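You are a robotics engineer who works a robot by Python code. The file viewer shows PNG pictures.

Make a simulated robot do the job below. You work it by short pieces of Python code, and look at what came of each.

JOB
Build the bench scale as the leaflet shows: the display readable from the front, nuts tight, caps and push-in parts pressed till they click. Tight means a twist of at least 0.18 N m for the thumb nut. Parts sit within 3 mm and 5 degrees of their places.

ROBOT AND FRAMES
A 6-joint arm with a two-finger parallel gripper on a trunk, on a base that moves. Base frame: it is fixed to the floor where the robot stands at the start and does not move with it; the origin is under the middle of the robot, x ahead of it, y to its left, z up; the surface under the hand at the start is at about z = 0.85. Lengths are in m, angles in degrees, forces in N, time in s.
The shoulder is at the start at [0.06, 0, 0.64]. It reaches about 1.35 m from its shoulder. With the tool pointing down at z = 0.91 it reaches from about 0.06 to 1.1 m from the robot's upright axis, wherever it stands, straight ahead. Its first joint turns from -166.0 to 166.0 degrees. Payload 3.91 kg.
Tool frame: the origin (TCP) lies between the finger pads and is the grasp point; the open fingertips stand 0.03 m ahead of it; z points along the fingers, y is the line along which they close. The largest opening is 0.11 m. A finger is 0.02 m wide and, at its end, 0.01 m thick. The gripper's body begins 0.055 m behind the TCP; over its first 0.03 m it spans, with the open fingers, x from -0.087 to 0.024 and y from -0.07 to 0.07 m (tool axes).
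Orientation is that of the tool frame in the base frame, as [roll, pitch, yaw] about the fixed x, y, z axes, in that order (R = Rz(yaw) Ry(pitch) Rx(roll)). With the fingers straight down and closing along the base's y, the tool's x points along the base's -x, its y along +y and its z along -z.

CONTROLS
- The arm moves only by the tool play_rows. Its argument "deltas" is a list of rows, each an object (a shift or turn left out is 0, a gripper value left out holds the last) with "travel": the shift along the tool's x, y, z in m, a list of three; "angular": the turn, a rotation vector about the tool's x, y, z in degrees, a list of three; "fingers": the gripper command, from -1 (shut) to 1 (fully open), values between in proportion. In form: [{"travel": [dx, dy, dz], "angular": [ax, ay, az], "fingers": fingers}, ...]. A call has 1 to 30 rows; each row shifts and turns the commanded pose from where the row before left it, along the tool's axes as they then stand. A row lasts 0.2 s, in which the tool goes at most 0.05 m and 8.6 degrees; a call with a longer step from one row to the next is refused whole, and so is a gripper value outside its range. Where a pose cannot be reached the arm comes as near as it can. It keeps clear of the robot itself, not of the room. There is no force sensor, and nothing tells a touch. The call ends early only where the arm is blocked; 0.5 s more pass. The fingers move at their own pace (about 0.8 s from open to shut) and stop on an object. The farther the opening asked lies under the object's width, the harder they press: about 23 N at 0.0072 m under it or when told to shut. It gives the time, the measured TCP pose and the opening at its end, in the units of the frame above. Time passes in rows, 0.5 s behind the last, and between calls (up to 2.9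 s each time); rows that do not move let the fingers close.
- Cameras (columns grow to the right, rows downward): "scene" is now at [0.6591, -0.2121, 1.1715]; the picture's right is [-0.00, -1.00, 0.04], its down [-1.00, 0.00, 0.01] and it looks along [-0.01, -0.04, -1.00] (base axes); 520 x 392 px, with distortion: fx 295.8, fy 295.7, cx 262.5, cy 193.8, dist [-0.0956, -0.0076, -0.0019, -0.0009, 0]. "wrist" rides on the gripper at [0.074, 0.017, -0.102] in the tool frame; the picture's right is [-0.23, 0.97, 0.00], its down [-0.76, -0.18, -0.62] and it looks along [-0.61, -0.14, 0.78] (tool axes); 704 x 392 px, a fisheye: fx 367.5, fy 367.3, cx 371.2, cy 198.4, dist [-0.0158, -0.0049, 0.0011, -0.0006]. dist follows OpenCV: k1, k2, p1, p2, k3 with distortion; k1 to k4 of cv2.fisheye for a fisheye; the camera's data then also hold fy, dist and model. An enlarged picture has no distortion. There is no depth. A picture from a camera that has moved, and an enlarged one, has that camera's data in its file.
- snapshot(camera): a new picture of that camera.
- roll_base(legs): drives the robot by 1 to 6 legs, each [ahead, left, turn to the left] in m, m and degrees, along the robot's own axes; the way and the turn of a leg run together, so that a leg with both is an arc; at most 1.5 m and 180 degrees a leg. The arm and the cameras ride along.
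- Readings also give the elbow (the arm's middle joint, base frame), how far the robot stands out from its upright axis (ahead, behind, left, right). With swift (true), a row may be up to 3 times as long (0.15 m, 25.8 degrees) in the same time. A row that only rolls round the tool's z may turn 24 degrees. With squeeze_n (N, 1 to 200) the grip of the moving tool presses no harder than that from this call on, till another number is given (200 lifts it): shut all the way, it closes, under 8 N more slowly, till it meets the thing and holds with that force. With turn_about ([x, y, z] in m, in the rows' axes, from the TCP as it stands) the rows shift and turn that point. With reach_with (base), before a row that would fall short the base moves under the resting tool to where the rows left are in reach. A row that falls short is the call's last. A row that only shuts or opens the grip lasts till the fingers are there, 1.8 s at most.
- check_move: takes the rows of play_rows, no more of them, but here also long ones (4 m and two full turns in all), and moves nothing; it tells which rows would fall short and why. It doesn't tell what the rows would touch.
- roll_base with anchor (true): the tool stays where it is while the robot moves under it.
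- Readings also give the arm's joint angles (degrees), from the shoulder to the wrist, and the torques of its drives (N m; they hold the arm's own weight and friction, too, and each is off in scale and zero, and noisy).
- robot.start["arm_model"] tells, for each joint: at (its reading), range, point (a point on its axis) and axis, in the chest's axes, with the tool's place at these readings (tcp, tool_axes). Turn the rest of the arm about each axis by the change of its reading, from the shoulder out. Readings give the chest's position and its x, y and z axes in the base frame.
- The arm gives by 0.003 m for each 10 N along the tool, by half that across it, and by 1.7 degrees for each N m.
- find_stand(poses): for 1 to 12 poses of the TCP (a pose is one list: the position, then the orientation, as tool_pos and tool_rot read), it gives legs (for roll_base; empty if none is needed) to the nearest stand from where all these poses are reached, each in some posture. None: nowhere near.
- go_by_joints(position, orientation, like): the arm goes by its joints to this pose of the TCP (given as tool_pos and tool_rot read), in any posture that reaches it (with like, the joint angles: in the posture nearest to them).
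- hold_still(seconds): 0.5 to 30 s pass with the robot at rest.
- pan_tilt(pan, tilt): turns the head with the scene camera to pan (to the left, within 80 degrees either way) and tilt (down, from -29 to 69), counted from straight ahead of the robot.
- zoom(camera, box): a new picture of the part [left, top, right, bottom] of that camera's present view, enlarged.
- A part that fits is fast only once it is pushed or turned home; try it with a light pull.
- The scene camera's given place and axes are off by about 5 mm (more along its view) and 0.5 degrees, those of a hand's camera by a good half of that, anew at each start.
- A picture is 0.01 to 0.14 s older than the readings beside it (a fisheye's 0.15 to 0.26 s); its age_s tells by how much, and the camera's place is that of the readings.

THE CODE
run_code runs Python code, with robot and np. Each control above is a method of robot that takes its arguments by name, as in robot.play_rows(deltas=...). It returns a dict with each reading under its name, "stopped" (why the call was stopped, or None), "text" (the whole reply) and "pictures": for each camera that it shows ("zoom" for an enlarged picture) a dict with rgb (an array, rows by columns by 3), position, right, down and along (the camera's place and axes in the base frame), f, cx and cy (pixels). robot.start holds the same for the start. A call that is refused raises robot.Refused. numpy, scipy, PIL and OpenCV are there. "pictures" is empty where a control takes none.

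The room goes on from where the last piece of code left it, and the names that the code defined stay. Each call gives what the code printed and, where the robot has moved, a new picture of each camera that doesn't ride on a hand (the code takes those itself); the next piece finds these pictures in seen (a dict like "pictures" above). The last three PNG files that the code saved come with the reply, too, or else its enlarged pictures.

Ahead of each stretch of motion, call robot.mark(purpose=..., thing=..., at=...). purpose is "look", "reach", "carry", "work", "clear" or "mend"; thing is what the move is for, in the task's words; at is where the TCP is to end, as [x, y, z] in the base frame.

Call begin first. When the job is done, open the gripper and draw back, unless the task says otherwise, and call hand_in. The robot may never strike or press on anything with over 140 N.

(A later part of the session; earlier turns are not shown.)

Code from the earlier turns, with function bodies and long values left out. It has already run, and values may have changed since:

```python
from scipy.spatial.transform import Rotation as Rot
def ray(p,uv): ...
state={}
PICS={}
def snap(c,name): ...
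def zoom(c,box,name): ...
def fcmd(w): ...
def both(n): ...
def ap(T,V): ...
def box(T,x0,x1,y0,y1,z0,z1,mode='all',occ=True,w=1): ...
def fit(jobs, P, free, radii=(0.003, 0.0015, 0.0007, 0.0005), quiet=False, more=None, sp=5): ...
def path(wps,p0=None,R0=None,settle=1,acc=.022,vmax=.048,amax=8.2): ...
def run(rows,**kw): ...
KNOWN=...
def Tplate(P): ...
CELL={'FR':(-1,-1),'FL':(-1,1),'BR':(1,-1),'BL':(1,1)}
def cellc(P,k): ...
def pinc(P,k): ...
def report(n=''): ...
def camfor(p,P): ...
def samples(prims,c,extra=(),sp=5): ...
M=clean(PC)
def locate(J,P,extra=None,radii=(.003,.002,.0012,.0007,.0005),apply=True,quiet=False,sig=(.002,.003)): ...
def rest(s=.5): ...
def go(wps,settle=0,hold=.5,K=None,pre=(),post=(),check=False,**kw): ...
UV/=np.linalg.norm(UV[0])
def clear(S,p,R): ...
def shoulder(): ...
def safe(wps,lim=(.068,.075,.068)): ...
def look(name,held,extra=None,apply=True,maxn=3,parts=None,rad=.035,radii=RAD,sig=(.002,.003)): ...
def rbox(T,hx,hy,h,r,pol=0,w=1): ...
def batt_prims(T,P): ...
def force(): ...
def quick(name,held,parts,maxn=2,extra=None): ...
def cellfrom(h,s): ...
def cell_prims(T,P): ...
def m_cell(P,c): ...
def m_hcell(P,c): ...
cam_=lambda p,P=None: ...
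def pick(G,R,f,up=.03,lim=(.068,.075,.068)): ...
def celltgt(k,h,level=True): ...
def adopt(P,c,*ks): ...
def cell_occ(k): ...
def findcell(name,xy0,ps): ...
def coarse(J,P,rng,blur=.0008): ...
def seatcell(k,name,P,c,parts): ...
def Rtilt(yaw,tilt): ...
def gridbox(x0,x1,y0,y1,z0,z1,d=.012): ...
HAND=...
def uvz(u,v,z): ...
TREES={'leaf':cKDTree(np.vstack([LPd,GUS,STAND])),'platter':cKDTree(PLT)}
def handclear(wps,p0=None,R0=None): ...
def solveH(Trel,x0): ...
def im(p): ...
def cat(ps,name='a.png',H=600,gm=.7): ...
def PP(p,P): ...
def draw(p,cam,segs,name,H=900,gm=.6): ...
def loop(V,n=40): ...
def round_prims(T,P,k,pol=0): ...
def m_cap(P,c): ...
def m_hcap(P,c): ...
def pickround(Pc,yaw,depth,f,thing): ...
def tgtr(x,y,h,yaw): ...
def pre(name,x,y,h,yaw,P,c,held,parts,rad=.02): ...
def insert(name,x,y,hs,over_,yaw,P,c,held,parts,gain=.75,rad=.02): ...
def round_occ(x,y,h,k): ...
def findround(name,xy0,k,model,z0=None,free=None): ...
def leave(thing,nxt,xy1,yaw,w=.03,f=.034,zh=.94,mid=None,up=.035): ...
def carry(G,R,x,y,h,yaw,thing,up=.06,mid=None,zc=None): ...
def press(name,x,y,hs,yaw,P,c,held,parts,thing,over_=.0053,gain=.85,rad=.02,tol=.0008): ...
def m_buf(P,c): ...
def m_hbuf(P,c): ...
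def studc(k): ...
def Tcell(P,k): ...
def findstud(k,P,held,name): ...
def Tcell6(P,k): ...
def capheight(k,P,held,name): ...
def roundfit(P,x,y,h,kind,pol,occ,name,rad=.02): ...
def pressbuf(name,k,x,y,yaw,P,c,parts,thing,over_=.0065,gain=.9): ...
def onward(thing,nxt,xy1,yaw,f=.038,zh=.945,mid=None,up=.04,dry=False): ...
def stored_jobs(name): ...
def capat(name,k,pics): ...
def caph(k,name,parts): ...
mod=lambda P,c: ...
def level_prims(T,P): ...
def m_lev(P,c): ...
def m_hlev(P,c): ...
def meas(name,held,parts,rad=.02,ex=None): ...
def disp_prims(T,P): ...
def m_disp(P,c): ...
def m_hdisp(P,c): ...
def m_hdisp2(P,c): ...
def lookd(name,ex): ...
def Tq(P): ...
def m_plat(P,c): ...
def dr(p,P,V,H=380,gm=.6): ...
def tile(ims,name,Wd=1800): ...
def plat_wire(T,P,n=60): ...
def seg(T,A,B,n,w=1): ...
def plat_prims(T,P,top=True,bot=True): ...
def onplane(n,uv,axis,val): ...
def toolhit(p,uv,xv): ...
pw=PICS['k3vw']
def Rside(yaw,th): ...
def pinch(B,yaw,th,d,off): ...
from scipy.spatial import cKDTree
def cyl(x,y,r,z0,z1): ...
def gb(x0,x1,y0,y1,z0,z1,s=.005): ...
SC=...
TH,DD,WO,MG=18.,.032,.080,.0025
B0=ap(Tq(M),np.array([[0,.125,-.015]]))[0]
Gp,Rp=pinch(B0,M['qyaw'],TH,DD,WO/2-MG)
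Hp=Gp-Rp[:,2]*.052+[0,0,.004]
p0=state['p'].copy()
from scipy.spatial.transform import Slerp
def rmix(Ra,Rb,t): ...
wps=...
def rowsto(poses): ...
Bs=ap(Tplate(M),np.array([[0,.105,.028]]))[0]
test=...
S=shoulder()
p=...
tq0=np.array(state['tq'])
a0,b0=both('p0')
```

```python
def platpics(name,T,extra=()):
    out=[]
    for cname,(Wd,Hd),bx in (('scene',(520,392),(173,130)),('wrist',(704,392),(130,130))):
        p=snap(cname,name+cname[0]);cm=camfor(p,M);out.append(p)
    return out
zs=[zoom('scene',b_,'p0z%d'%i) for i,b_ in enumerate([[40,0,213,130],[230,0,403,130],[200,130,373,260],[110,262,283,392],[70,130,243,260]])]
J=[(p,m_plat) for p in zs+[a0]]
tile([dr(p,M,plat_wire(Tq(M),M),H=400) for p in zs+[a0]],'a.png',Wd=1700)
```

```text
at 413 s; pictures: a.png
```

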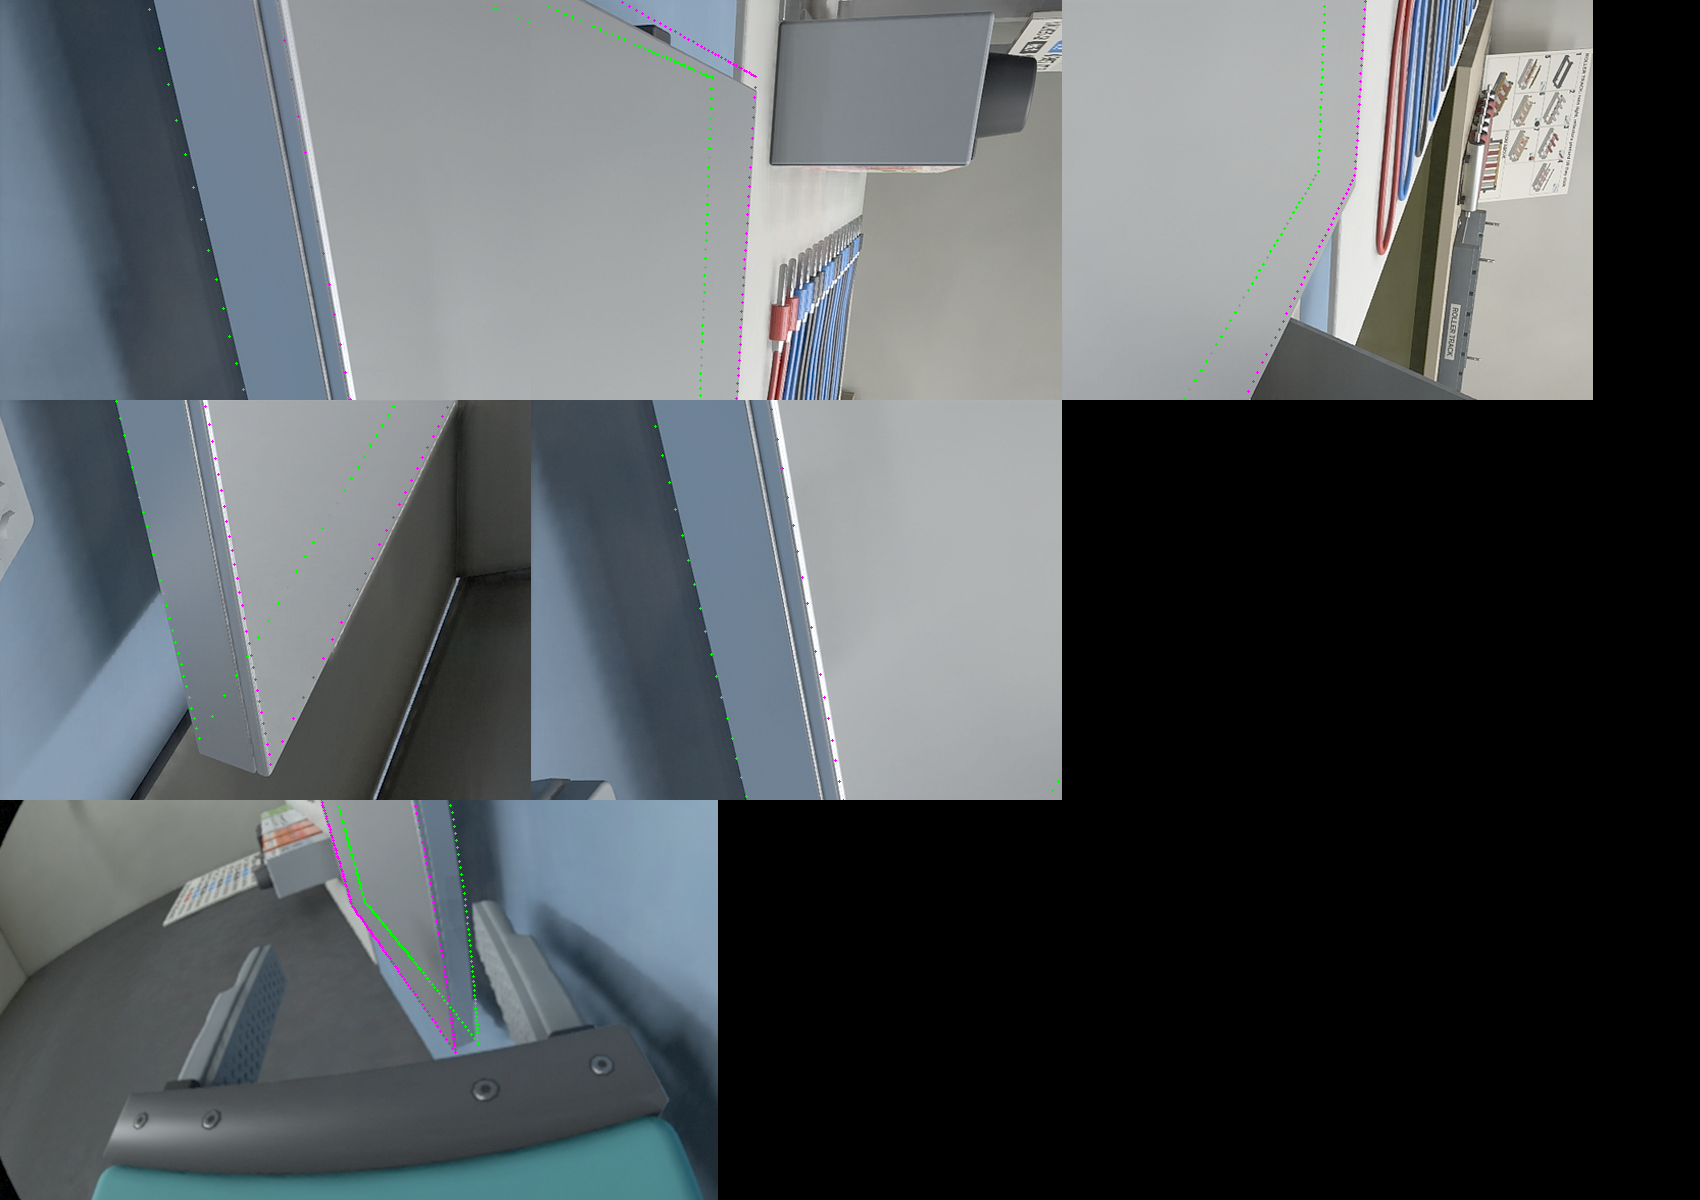

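```python
zw=[zoom('wrist',b_,'p0y%d'%i) for i,b_ in enumerate([[300,0,480,130],[390,150,500,270],[400,40,490,160]])]
J=[(p,m_plat) for p in zs+zw]
M.update(ht=-.1,hp=.1)
P,c=locate(J,M,dict(ht=.2,hp=.3),apply=False,sig=(.003,.006),radii=(.004,.003,.003,.002,.0015,.001,.0007,.0005))
tile([dr(p,P,plat_wire(Tq(P),P),H=400) for p in zs+zw],'a.png',Wd=1700)
def inframe(T,c):
    Tt=np.eye(4);Tt[:3,:3]=c['tR'];Tt[:3,3]=c['tp'];return np.linalg.inv(T)@Tt
X=inframe(Tq(M),c);print(X.round(4))
print(c['tp']-state['rp'],Rot.from_matrix(c['tR']@state['rR'].T).as_rotvec(degrees=True))
```

```text
ht=-0.0500(0.0623) hp=0.2395(0.0116)
p0z0 n=107 med=0.02mm  p0z1 n=52 med=0.03mm  p0z2 n=43 med=0.07mm  p0z3 n=140 med=0.20mm  p0z4 n=103 med=0.03mm  p0y0 n=277 med=0.08mm  p0y1 n=203 med=0.02mm  p0y2 n=189 med=0.06mm
hand correction mm [ 1.29 -0.54 -0.63] deg [0.13 0.02 0.3 ] head -0.05 0.24
[[-1.     -0.0039  0.0071  0.0022]
 [-0.0079  0.312  -0.95    0.1612]
 [ 0.0015 -0.9501 -0.312   0.0394]
 [ 0.      0.      0.      1.    ]]
[-0.0007 -0.0009 -0.0004] [-0.0227 -0.0095 -0.0551]
at 413 s; pictures: a.png
```

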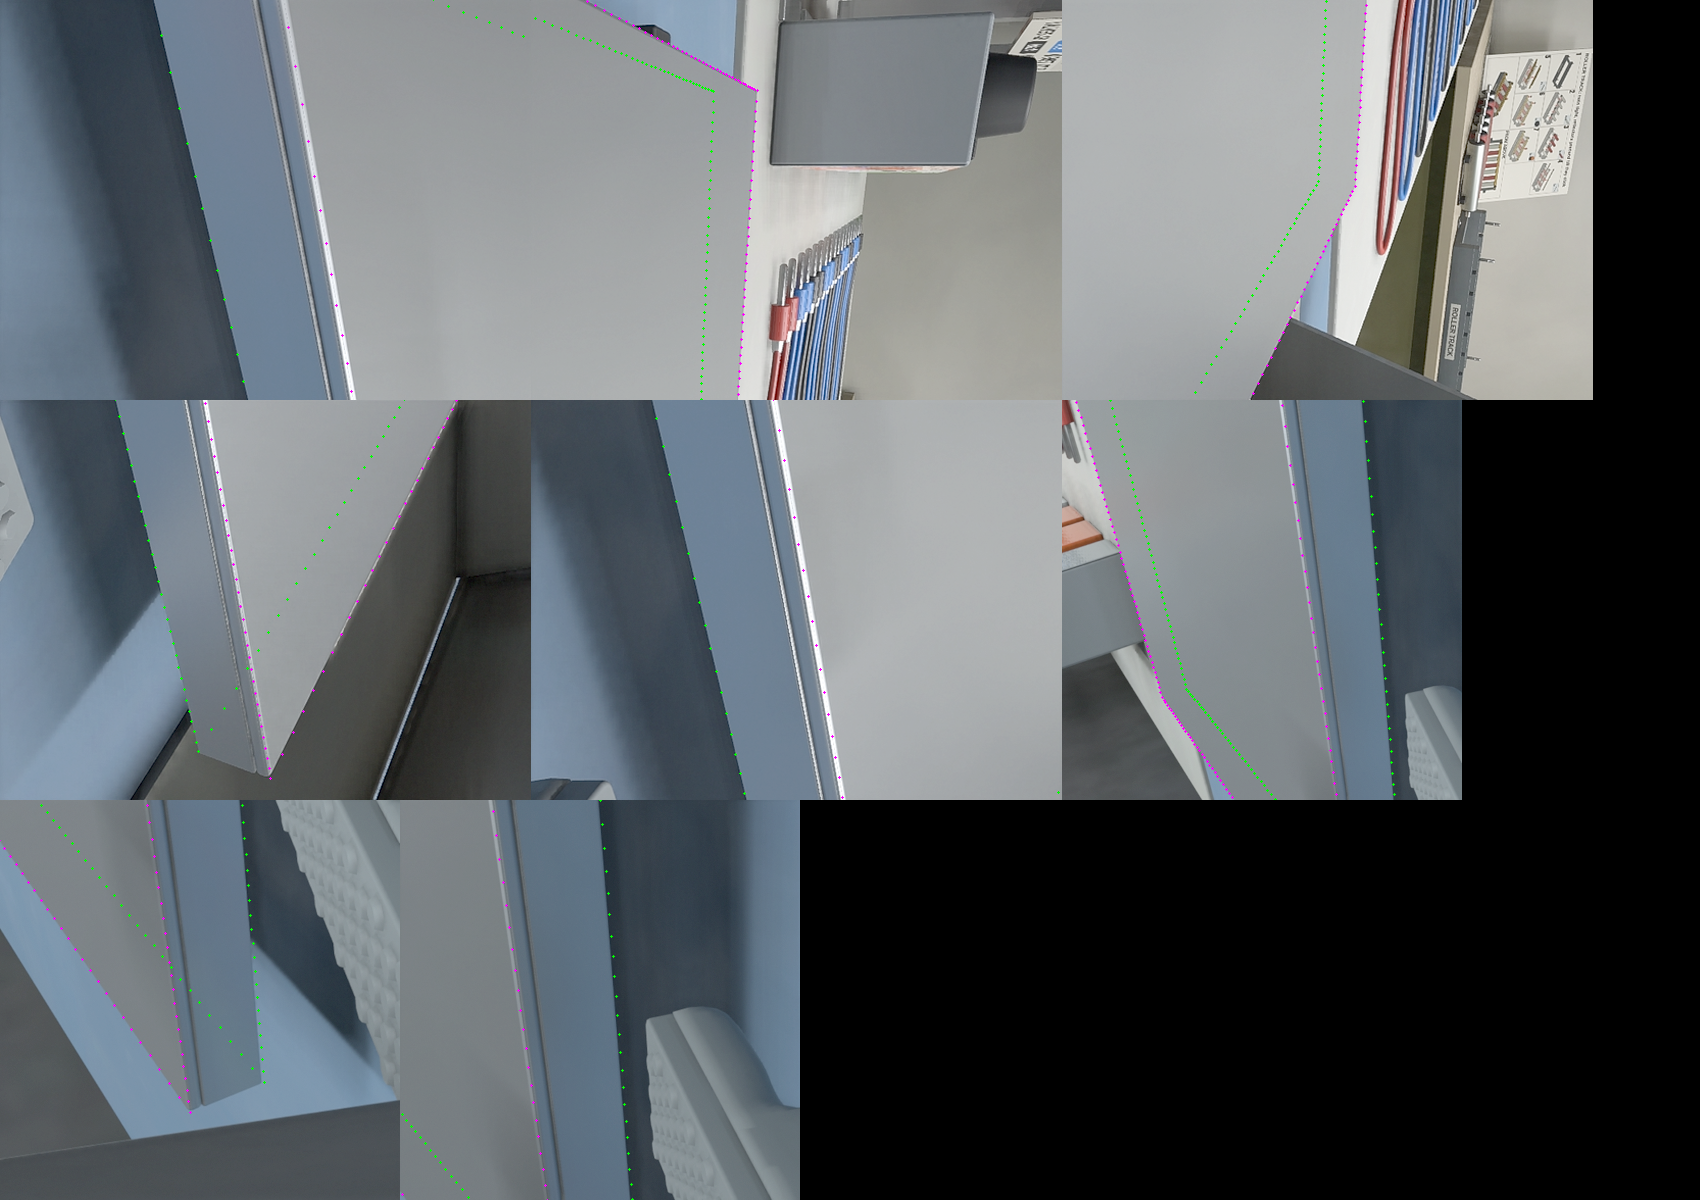

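```python
state['p'],state['R']=c['tp'].copy(),c['tR'].copy();M.update(ht=float(P['ht']),hp=float(P['hp']))
G1,_=pinch(B0,M['qyaw'],TH,-.006,WO/2-.004);Gp,Rp=pinch(B0,M['qyaw'],TH,DD,WO/2-.002)
robot.mark(purpose='reach',thing='platter',at=[float(v) for v in Gp])
go([dict(p=G1,R=Rp,v=.008,r=.003),dict(p=Gp,v=.009)],K=0)
def platzooms(name,model,P=None,ns=5,nw=3):
    P=P or M;out=[]
    for cname,bw,bh,n in(('scene',173,130,ns),('wrist',130,130,nw)):
        p=snap(cname,name+cname[0]);cm=camfor(p,P);s=samples(model(P,cm),cm,(),3)
        if s is None: continue
        U=s['U'].copy();Hd,Wd=p['rgb'].shape[:2];k=0
        while len(U)>8 and k<n:
            cnt=[(np.all(np.abs(U-u)<[bw/2-8,bh/2-8],axis=1)).sum() for u in U];u=U[int(np.argmax(cnt))]
            m=np.all(np.abs(U-u)<[bw/2-8,bh/2-8],axis=1);u=(U[m].min(0)+U[m].max(0))/2
            x0=np.clip(u[0]-bw/2,0,Wd-bw);y0=np.clip(u[1]-bh/2,0,Hd-bh)
            out.append(zoom(cname,[x0,y0,x0+bw,y0+bh],'%s%s%d'%(name,cname[0],k)));U=U[~m];k+=1
    return out
Z=platzooms('p1',m_plat)
P,c=locate([(p,m_plat) for p in Z],M,dict(ht=.1,hp=.1),apply=False,sig=(.003,.006),radii=(.002,.002,.0015,.001,.0007,.0005))
tile([dr(p,P,plat_wire(Tq(P),P),H=300) for p in Z+[PICS['p1w']]],'a.png',Wd=1700)
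def Bin(c,B): return c['tR'].T@(B-c['tp'])
print('B in tool',Bin(c,B0).round(4),inframe(Tq(M),c).round(4))
```

```text
t 415.5 rows 7 cmd [ 0.5917 -0.5498  0.9102] yaw -17.3 read-cmd mm [0.8 1.3 2. ] deg [-0.35  0.22 -0.19] w 0.08 q [43.5, 11.4, 0.0, 108.8, -86.8, 58.9, 25.2] tq [-0.21, -32.47, -0.33, -19.04, -1.01, 0.58, 0.03]
ht=0.0877(0.0846) hp=0.1253(0.0228)
p1s0 n=114 med=0.11mm  p1s1 n=48 med=0.05mm  p1s2 n=48 med=0.58mm  p1s3 n=37 med=0.12mm  p1s4 n=50 med=0.08mm  p1w0 n=233 med=0.07mm  p1w1 n=156 med=0.08mm  p1w2 n=91 med=0.18mm
hand correction mm [-4.18  0.56  0.57] deg [-0.37  0.41  0.01] head 0.09 0.13
B in tool [-0.0043  0.0387 -0.0028] [[-1.     -0.0048 -0.0013 -0.0042]
 [-0.0002  0.3012 -0.9536  0.1106]
 [ 0.005  -0.9536 -0.3012  0.0211]
 [ 0.      0.      0.      1.    ]]
at 416 s; pictures: scene, a.png
```

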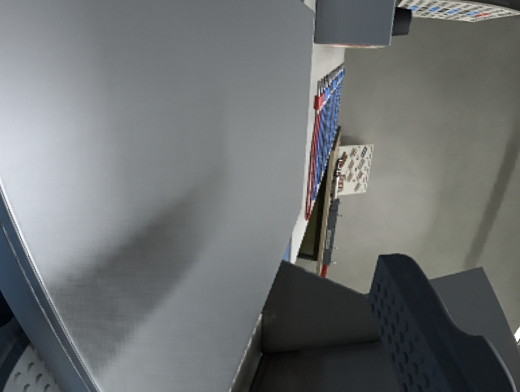

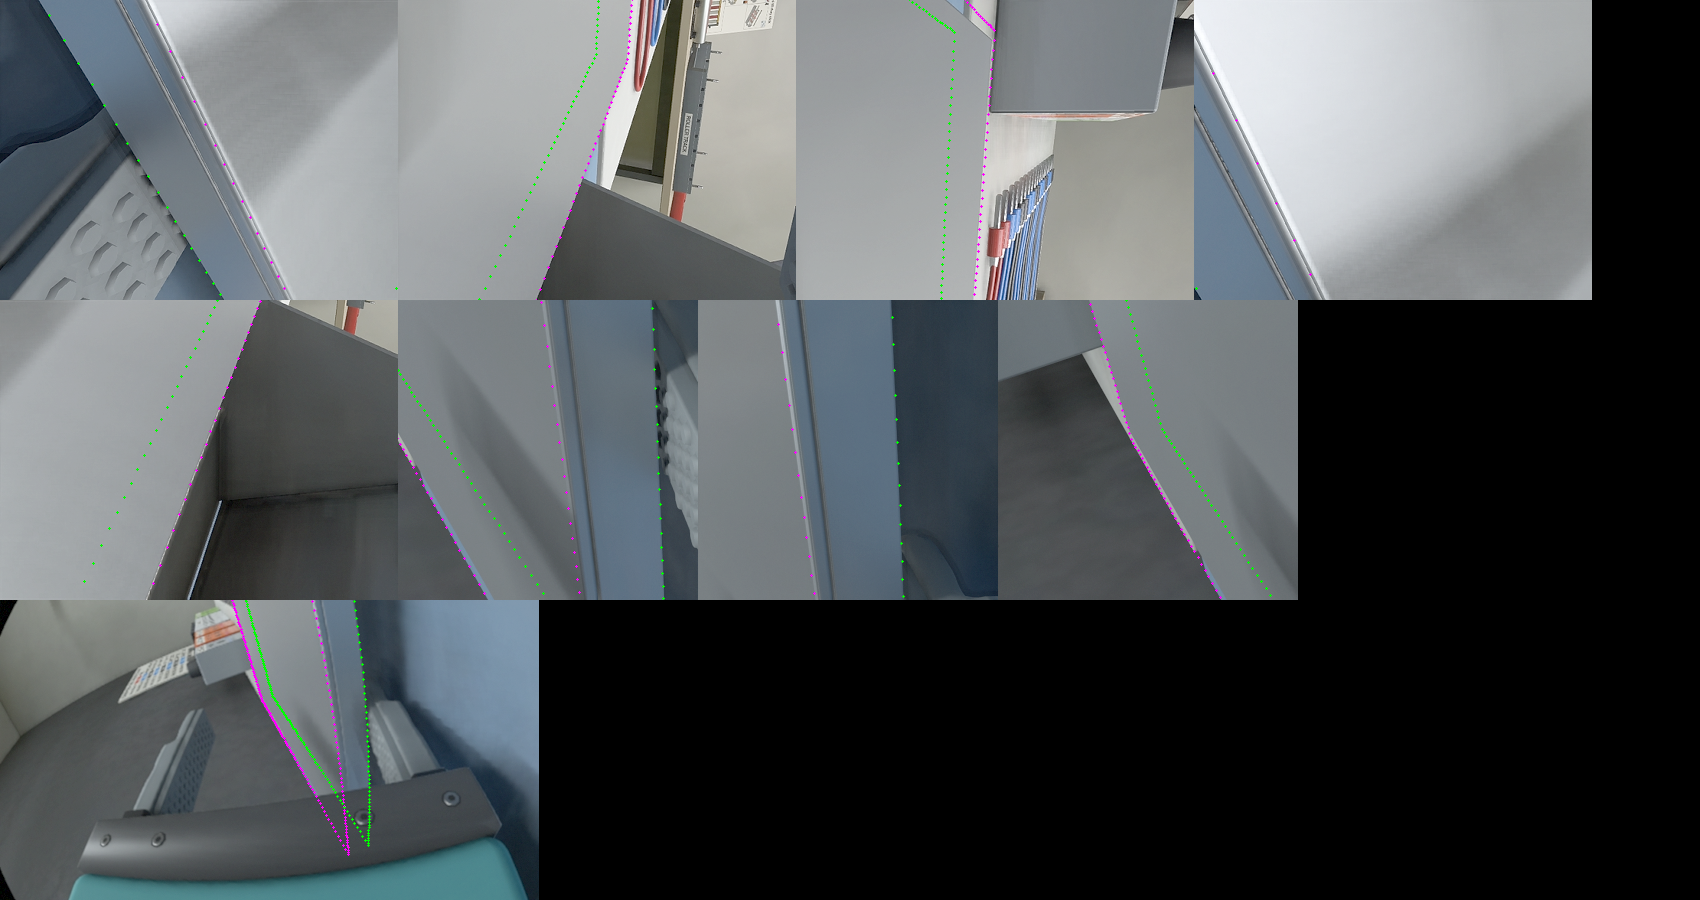

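```python
Z2=Z+[zoom('scene',[270,0,357,65],'p1c1'),zoom('scene',[255,190,342,255],'p1c2')]
M.update(ht=-.05,hp=.24)
P,c=locate([(p,m_plat) for p in Z2],M,dict(ht=.1,hp=.05),apply=False,sig=(.0008,.003),radii=(.001,.001,.001,.0007,.0005))
tile([dr(p,P,plat_wire(Tq(P),P,120),H=400) for p in Z2[-2:]+[Z2[4],Z2[0],Z2[5],Z2[7]]],'a.png',Wd=1700)
print('B in tool',Bin(c,B0).round(4),inframe(Tq(M),c).round(4))
```

```text
ht=0.0565(0.0761) hp=0.3471(0.0250)
p1s0 n=116 med=0.05mm  p1s1 n=46 med=0.04mm  p1s2 n=49 med=0.39mm  p1s3 n=38 med=0.25mm  p1s4 n=50 med=0.25mm  p1w0 n=235 med=0.31mm  p1w1 n=157 med=0.19mm  p1w2 n=93 med=0.21mm  p1c1 n=50 med=0.06mm  p1c2 n=49 med=0.06mm
hand correction mm [-0.49 -0.17  0.87] deg [-0.01  0.4  -0.05] head 0.06 0.35
B in tool [-0.0006  0.0389 -0.0021] [[-1.     -0.006  -0.0029 -0.0004]
 [ 0.0009  0.307  -0.9517  0.111 ]
 [ 0.0066 -0.9517 -0.307   0.0214]
 [ 0.      0.      0.      1.    ]]
at 416 s; pictures: a.png
```

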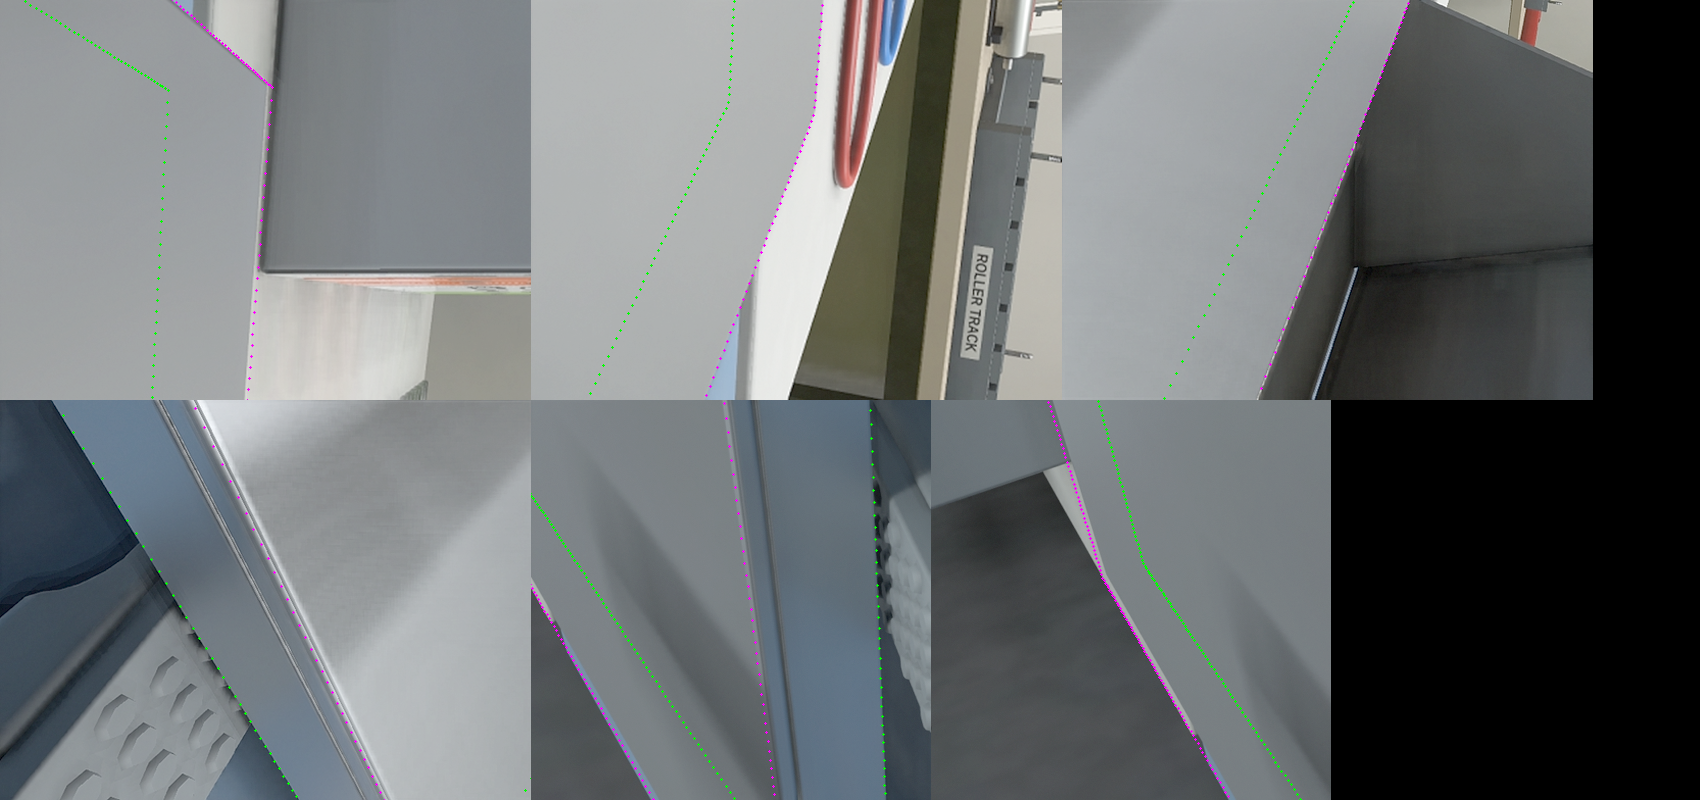

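```python
state['p'],state['R']=c['tp'].copy(),c['tR'].copy();M.update(ht=0.,hp=.26)
def Barc(al):
    a=np.radians(al);a1=np.arcsin(.025/.056)
    if a<=a1: yz=np.array([-.069,-.015])+.194*np.array([np.cos(a),np.sin(a)])
    else: yz=np.array([-.069-.056*np.cos(a1),-.04])+.25*np.array([np.cos(a),np.sin(a)])
    return ap(Tq(M),np.array([[0,yz[0]+.00005*al,yz[1]]]))[0]
def playposes(L,hold=.5):
    rows=rowsto([(p,R) for p,R,_ in L])
    for r_,(_,_,w) in zip(rows,L): r_['fingers']=-1. if w<0 else float(fcmd(w))
    print('steps mm',[round(np.linalg.norm(r_['travel'])*1e3,1) for r_ in rows],'deg',[round(np.linalg.norm(r_['angular']),1) for r_ in rows])
    r=run(rows)
    ex=[l for l in r['text'].split('\n') if l.split(':')[0] not in KNOWN]
    if ex: print(ex)
    if hold: rest(hold)
    report('poses')
    return r
print(fcmd(.08),fcmd(.018))
L=[]
for w,wc,al in[(.072,.072,.9),(.060,.060,2.7),(.047,.047,4.8),(.034,.034,7),(.0205,.019,9.5),(.018,-1,12),(.016,-1,15),(.015,-1,18),(.015,-1,21),(.015,-1,23.5),(.015,-1,25)]:
    L.append((*pinch(Barc(al),M['qyaw'],TH,DD,w/2),wc))
robot.mark(purpose='carry',thing='platter',at=[float(v) for v in L[-1][0]])
playposes(L)
a0,b0=both('p2');cat([b0,a0],'a.png',H=560,gm=.7)
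```

```text
0.4545454545454546 -0.6727272727272727
steps mm [np.float64(1.1), np.float64(1.8), np.float64(1.9), np.float64(1.8), np.float64(2.2), np.float64(7.2), np.float64(9.1), np.float64(9.6), np.float64(10.1), np.float64(8.4), np.float64(5.0)] deg [np.float64(0.4), np.float64(0.0), np.float64(0.0), np.float64(0.0), np.float64(0.0), np.float64(0.0), np.float64(0.0), np.float64(0.0), np.float64(0.0), np.float64(0.0), np.float64(0.0)]
t 418.9 poses cmd [ 0.5895 -0.557   0.9632] yaw -17.3 read-cmd mm [0.4 0.4 0.2] deg [ 0.04 -0.22  0.01] w 0.015 q [44.1, 9.6, 0.0, 105.0, -83.2, 58.4, 18.9] tq [-0.06, -33.54, -0.47, -21.55, -1.37, 0.35, 0.12]
at 419 s; pictures: scene, a.png
```

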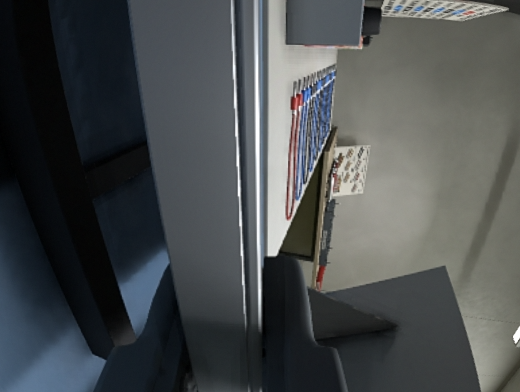

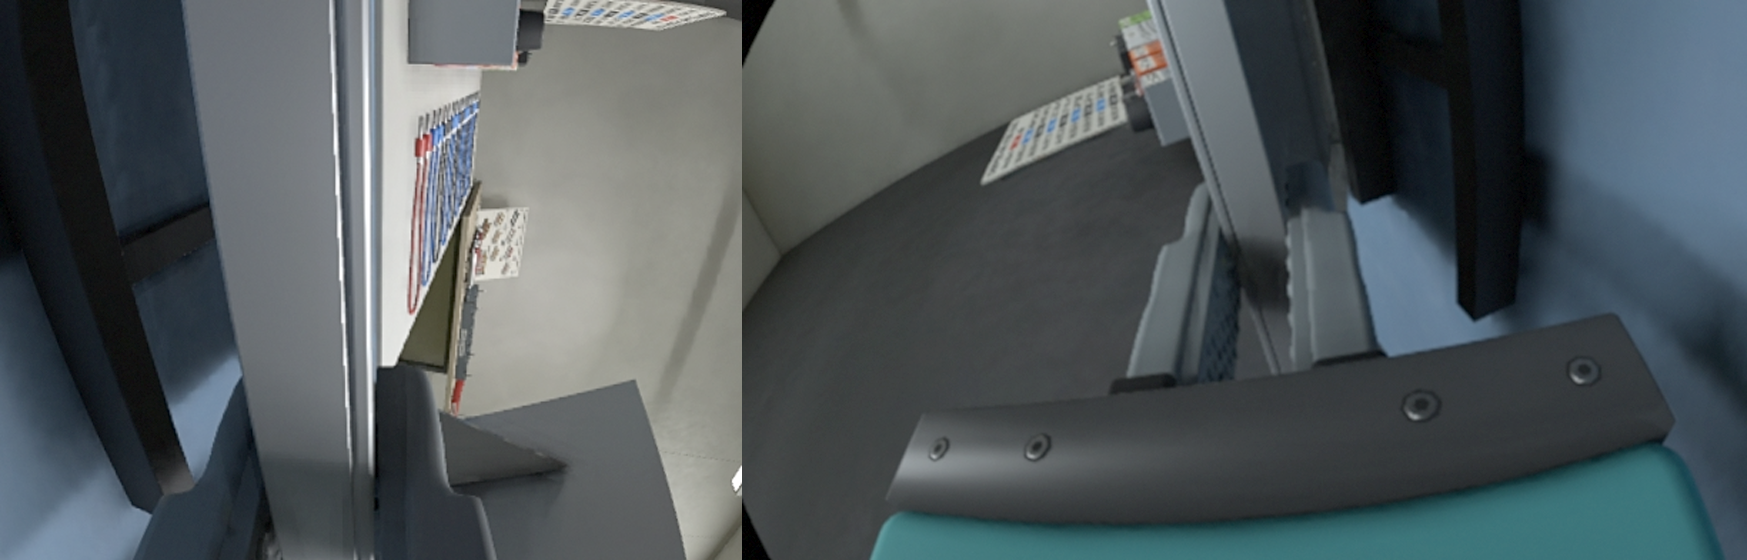

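```python
A0=np.array([[-1,0,0],[0,0,-1],[0,-1,0]],float).T
def Tgrip(P):
    R=A0@Rot.from_euler('xyz',[-P['gpsi'],P['groll'],P['gyaw']],degrees=True).as_matrix()
    T=np.eye(4);T[:3,:3]=R;T[:3,3]=np.array([P['gx'],P['gy'],P['gz']])-R@[0,.125,-.015];return T
def Tt_(c):
    T=np.eye(4);T[:3,:3]=c['tR'];T[:3,3]=c['tp'];return T
def hollow_prims(T,P):
    a_,b_,h,t=P['Px'],P['Py'],P['Ph'],.003;o=[]
    for (aa,bb,z,w) in((a_,b_,0,.7),(a_,b_,-h,1),(a_-t,b_-t,-h,.5)):
        C=[(aa,bb),(aa,-bb),(-aa,-bb),(-aa,bb)]
        for i in range(4): o+=seg(T,[*C[i],z],[*C[(i+1)%4],z],8 if i%2==0 else 6,w)
    e=.0002
    o.append(box(T,-a_+e,a_-e,-b_+e,b_-e,-t,-e,'none'))
    for s in(-1,1):
        o.append(box(T,*sorted([s*(a_-e),s*(a_-t+e)]),-b_+e,b_-e,-h+e,-e,'none'));o.append(box(T,-a_+e,a_-e,*sorted([s*(b_-e),s*(b_-t+e)]),-h+e,-e,'none'))
    return o
def m_hplat(P,c): return hollow_prims(Tt_(c)@Tgrip(P),P)
def hwire(P,c,n=80):
    T=Tt_(c)@Tgrip(P);a_,b_=P['Px']-.003,P['Py']-.003
    return plat_wire(T,P,n)+[(ap(T,loop([[a_,b_,-.003],[a_,-b_,-.003],[-a_,-b_,-.003],[-a_,b_,-.003]],n)),(255,255,0))]
M.update(gx=-.0005,gy=.0075,gz=-.002,gpsi=0.,groll=0.,gyaw=0.)
zw=zoom('wrist',[220,0,350,130],'p2y0');zw2=zoom('wrist',[330,0,460,130],'p2y1');zw3=zoom('wrist',[360,80,450,170],'p2y2')
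ims=[]
for psi in(0,-7):
    Pp=dict(M,gpsi=psi)
    ims+=[dr(p,Pp,hwire(Pp,camfor(p,Pp)),H=500,gm=.45) for p in(zw2,zw3,b0)]
tile(ims,'a.png',Wd=1700)
```

```text
at 419 s; pictures: a.png
```

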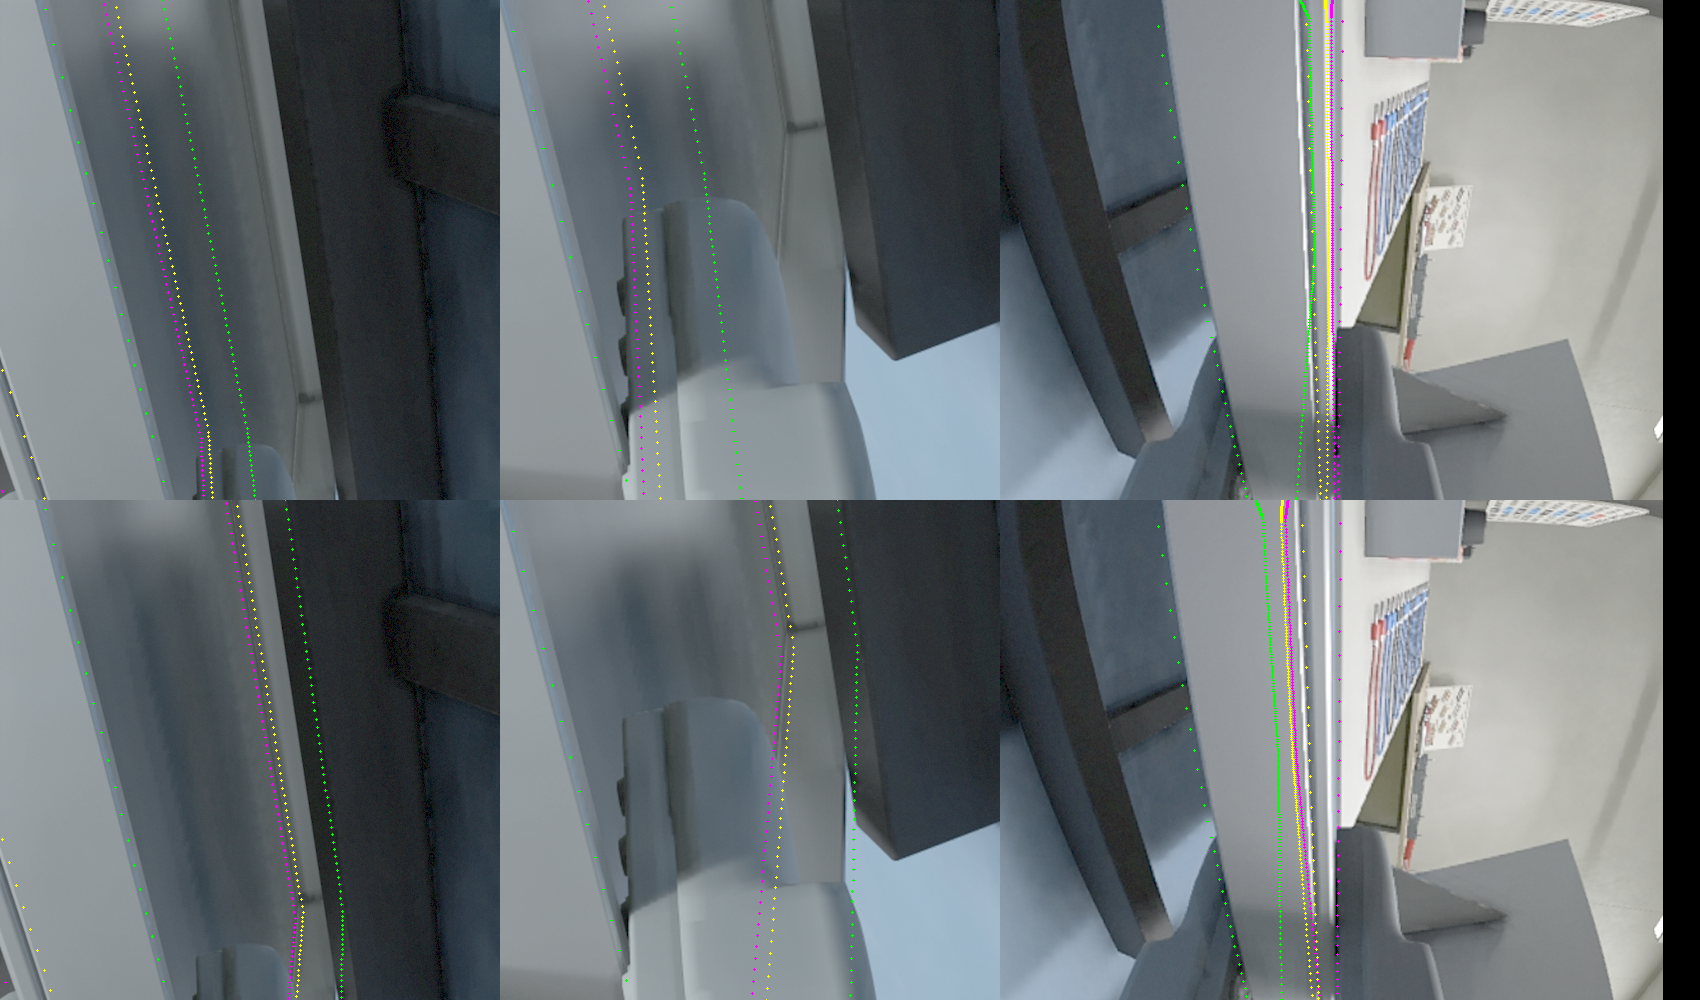

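```python
L=[(*pinch(Barc(al),M['qyaw'],TH,DD,.0075),-1) for al in(26.5,29,32,35,38,41,43.5,45.5,46.5)]
handclear([dict(p=L[-1][0])]);print((clear(shoulder(),*L[-1][:2])*1e3).round())
robot.mark(purpose='carry',thing='platter',at=[float(v) for v in L[-1][0]])
playposes(L)
a0,b0=both('p3')
Pp=dict(M,gpsi=-22.5,gy=.0063,gz=-.004)
tile([dr(p,Pp,hwire(Pp,camfor(p,Pp)),H=540,gm=.55) for p in(b0,a0)],'a.png',Wd=1700)
```

```text
4 {'body/platter': 53, 'head/platter': 64, 'cam/leaf': 68, 'fing/platter': 47}
[100. 396. 185.]
steps mm [np.float64(5.0), np.float64(10.8), np.float64(13.0), np.float64(13.0), np.float64(13.0), np.float64(13.0), np.float64(10.8), np.float64(8.7), np.float64(4.3)] deg [np.float64(0.0), np.float64(0.0), np.float64(0.0), np.float64(0.0), np.float64(0.0), np.float64(0.0), np.float64(0.0), np.float64(0.0), np.float64(0.0)]
t 422.0 poses cmd [ 0.5738 -0.6074  1.0376] yaw -17.3 read-cmd mm [-0.3  2.   1. ] deg [-0.18 -0.57  0.11] w 0.0145 q [48.0, 9.8, 0.0, 96.8, -79.3, 55.9, 9.0] tq [0.35, -35.73, 0.01, -23.63, -2.09, 0.28, 0.01]
at 422 s; pictures: scene, a.png
```

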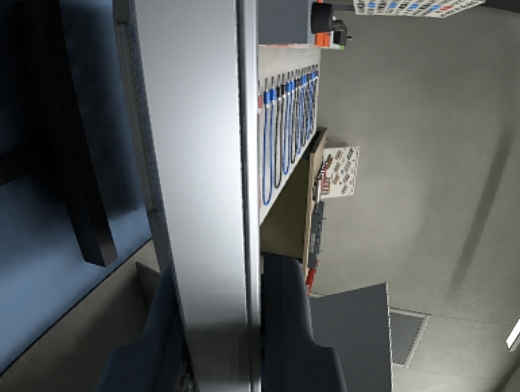

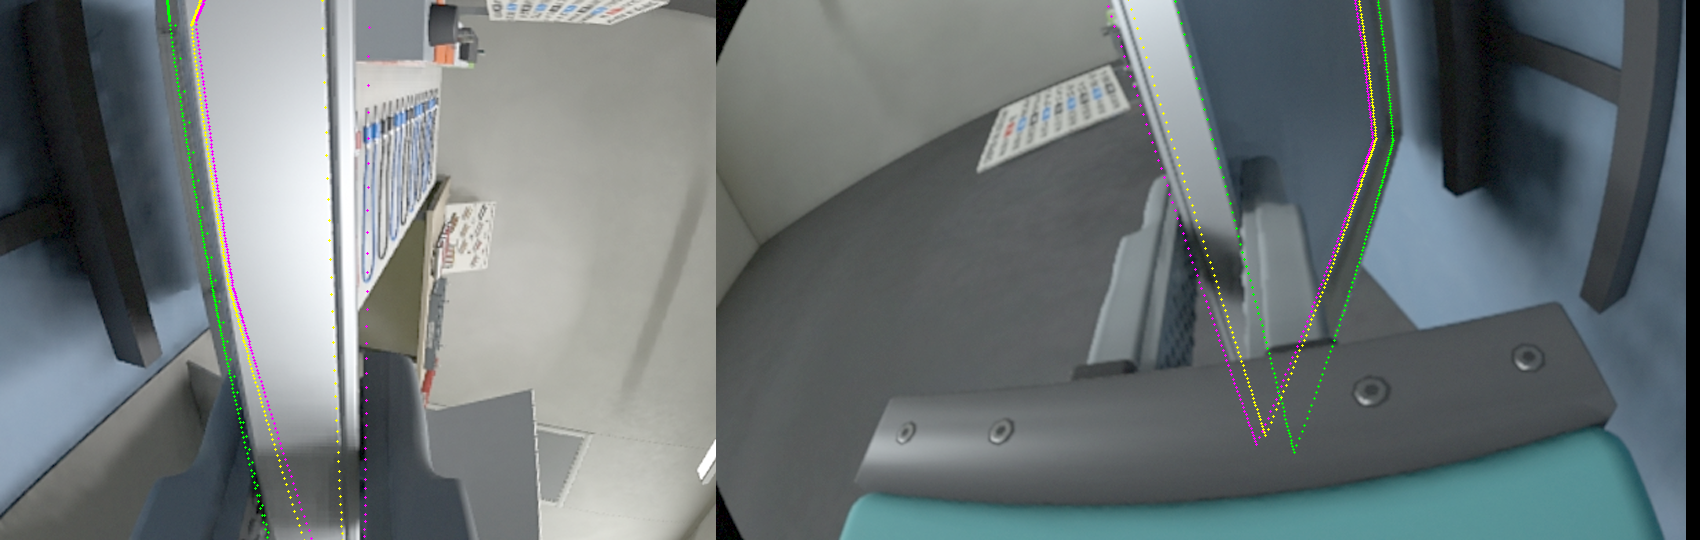

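```python
M.update(gpsi=-23.7,gy=.0058,gz=-.0025)
def heldfit(name,free=None,radii=(.003,.002,.0015,.001,.0007,.0005),show=True,ns=4,nw=4,P0=None):
    P0=P0 or M
    Z=platzooms(name,m_hplat,P0,ns,nw);J=[(p,m_hplat) for p in Z]
    P=fit(J,P0,free or dict(gx=.001,gy=.001,gz=.003,gpsi=1.5,groll=.5,gyaw=.5,ht=.1,hp=.1),radii=radii)
    if show: tile([dr(p,P,hwire(P,camfor(p,P)),H=330,gm=.5) for p in Z],'a.png',Wd=1780)
    return P,Z
P,Z=heldfit('p3z')
T=Tt_(camfor(Z[0],P))@Tgrip(P)
print(ap(T,np.array([[.09,-.125,-.015],[-.09,-.125,-.015],[0,.125,-.015]])).round(4),np.degrees(np.arcsin(T[2,1])))
def jac():
    am=robot.start['arm_model'];q=np.array(state['q']);pts=[np.array(p,float) for p in am['point']];ax=[np.array(a,float) for a in am['axis']];tcp=np.array(am['tcp'],float)
    for i in range(7):
        if np.linalg.norm(ax[i])<.5: continue
        Rr=Rot.from_rotvec(ax[i]*np.radians(q[i]-am['at'][i])).as_matrix()
        for j in range(i+1,7): pts[j]=pts[i]+Rr@(pts[j]-pts[i]);ax[j]=Rr@ax[j]
        tcp=pts[i]+Rr@(tcp-pts[i])
    return pts,ax,tcp
pts,ax,tcp=jac();com=tcp+(T[:3,3]-state['p'])
print([round(float(np.cross(com-pts[i],[0,0,1])@ax[i]),3) for i in range(7)],state['tq'],tq0)
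```

```text
gx=0.0013(0.0005) gy=0.0062(0.0000) gz=-0.0033(0.0002) gpsi=-24.4605(0.0126) groll=0.1537(0.0532) gyaw=-0.4551(0.1160) ht=-0.0399(0.0883) hp=0.2179(0.0128)
p3zs0 n=207 med=0.03mm  p3zs1 n=188 med=0.03mm  p3zs2 n=156 med=0.14mm  p3zs3 n=44 med=0.12mm  p3zw0 n=258 med=0.10mm  p3zw1 n=258 med=0.09mm  p3zw2 n=253 med=0.10mm  p3zw3 n=254 med=0.09mm
[[ 0.603  -0.805   0.8635]
 [ 0.4315 -0.7503  0.8644]
 [ 0.5741 -0.6021  1.0327]] 42.459533575903286
[-0.002, -0.832, 0.0, -0.687, -0.241, 0.042, -0.003] [0.35, -35.73, 0.01, -23.63, -2.09, 0.28, 0.01] [  0.39 -30.86   0.27 -19.92  -1.07   0.58   0.02]
at 422 s; pictures: a.png
```

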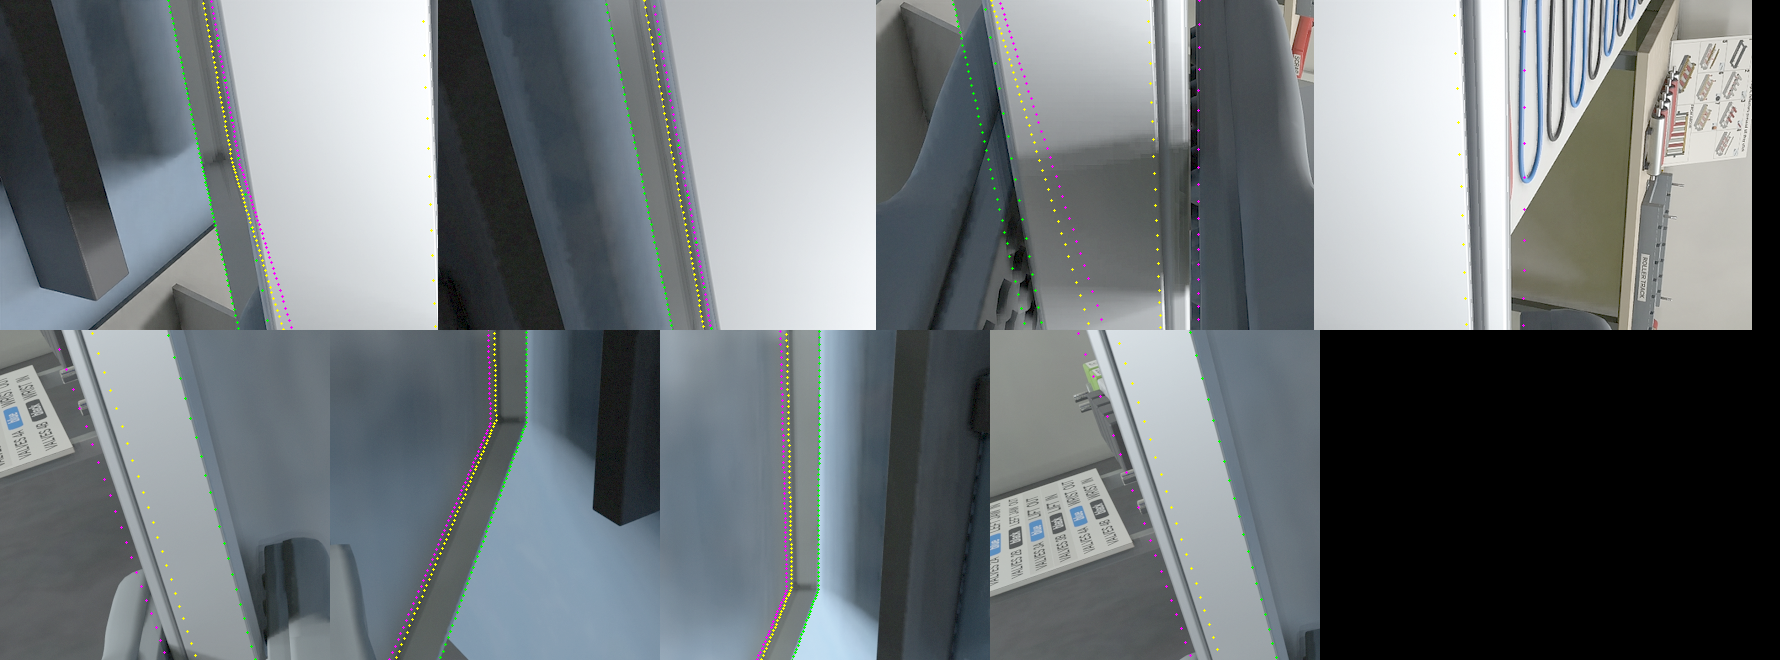

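```python
M.update(gx=.0005,gy=.0062,gz=-.002,gpsi=-24.4,groll=.1,gyaw=-.3,ht=float(P['ht']),hp=float(P['hp']))
def Bland(al,o,x=.0004,dz=0,Ey=-.141):
    a=np.radians(al);e=np.array([0,np.cos(a),np.sin(a)]);m=np.array([0,-np.sin(a),np.cos(a)])
    return np.array([x,Ey,.0399+dz])+(.247-o)*e-.012*m
def tcpfor(Bp,R,P=None):
    P=P or M;return ap(Tplate(M),np.array([Bp]))[0]-R@np.array([P['gx'],P['gy'],P['gz']])
Rs=Rside(M['pyaw'],TH)
Hl=tcpfor(Bland(42.4,.0185,dz=.03),Rs);print(Hl)
p0=state['p'].copy()
wps=[dict(p=p0+[0,0,.085],R=state['R'],v=.018,r=.04),dict(p=Hl+[-.008,-.03,.035],R=Rs,v=.036,r=.03),dict(p=Hl,v=.012)]
handclear(wps);safe(wps)
rows,_,_=path(wps,settle=0,acc=.009)
p,R=state['p'].copy(),state['R'].copy();PL=gb(-.09,.09,-.125,.125,-.015,0,.01);mm={}
for w in rows:
    p=p+R@np.array(w['travel']);R=R@Rot.from_rotvec(w['angular'],degrees=True).as_matrix()
    X=ap(Tt_(dict(tp=p,tR=R))@Tgrip(M),PL)
    for n,t in TREES.items(): mm.setdefault(n,[]).append(int(t.query(X)[0].min()*1e3))
    mm.setdefault('z',[]).append(round(X[:,2].min(),3))
print(len(rows),mm,[round(np.linalg.norm(r_['travel'])*1e3) for r_ in rows],rows[0])
```

```text
[ 0.76   -0.0727  1.0803]
24 {'cam/leaf': 60}
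clearance mm [104. 397. 186.]
26 {'leaf': [37, 47, 61, 68, 71, 77, 78, 79, 79, 79, 81, 88, 99, 114, 127, 131, 138, 152, 173, 193, 207, 215, 218, 221, 224, 225], 'platter': [2, 5, 18, 33, 47, 56, 56, 56, 55, 55, 54, 54, 54, 61, 82, 107, 135, 166, 197, 224, 243, 254, 262, 268, 274, 278], 'scale': [376, 385, 394, 402, 404, 396, 374, 350, 324, 298, 274, 251, 227, 204, 181, 158, 135, 113, 92, 74, 60, 49, 38, 27, 16, 10], 'z': [np.float64(0.872), np.float64(0.889), np.float64(0.906), np.float64(0.923), np.float64(0.938), np.float64(0.947), np.float64(0.948), np.float64(0.947), np.float64(0.947), np.float64(0.946), np.float64(0.946), np.float64(0.945), np.float64(0.945), np.float64(0.944), np.float64(0.944), np.float64(0.943), np.float64(0.943), np.float64(0.942), np.float64(0.942), np.float64(0.942), np.float64(0.939), np.float64(0.934), np.float64(0.928), np.float64(0.919), np.float64(0.911), np.float64(0.906)]} [9, 16, 17, 17, 17, 22, 30, 35, 35, 35, 35, 35, 35, 35, 35, 35, 35, 35, 35, 29, 21, 13, 12, 12, 11, 6] {'travel': [2.503304731203942e-18, -0.008577679345779446, -0.002787056967413933], 'angular': [0.0, 0.0, 0.0]}
at 422 s; pictures: none, as the robot has not moved
```

```python
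robot.mark(purpose='carry',thing='platter',at=[float(v) for v in Hl])
r=run(rows);print([l for l in r['text'].split('\n') if l.split(':')[0] not in KNOWN]);rest(.5);report('carry')
a0,b0=both('p4')
def scale_wire():
    T=Tplate(M);an=np.linspace(0,2*np.pi,40);o=[]
    for k in CELL:
        x,y=BUFXY[k]
        for z in(.02,.04): o.append((ap(T,np.c_[x+.011*np.cos(an),y+.011*np.sin(an),0*an+z]),(0,255,255)))
    return o
BUFXY=dict(BR=(.0759,-.1305),BL=(.0753,.0895),FR=(-.0747,-.1294),FL=(-.0749,.0898))
tile([dr(p,M,hwire(M,camfor(p,M))+scale_wire(),H=540,gm=.55) for p in(b0,a0)],'a.png',Wd=1700)
```

```text
[]
t 428.6 carry cmd [ 0.76   -0.0727  1.0803] yaw 4.1 read-cmd mm [ 1.4  2.  -0.2] deg [-0.27 -0.42  0.05] w 0.0145 q [-3.1, -1.5, 0.0, 105.7, -73.1, 84.5, 13.8] tq [0.79, -23.16, -0.19, -23.04, -2.53, 0.55, 0.02]
at 429 s; pictures: scene, a.png
```

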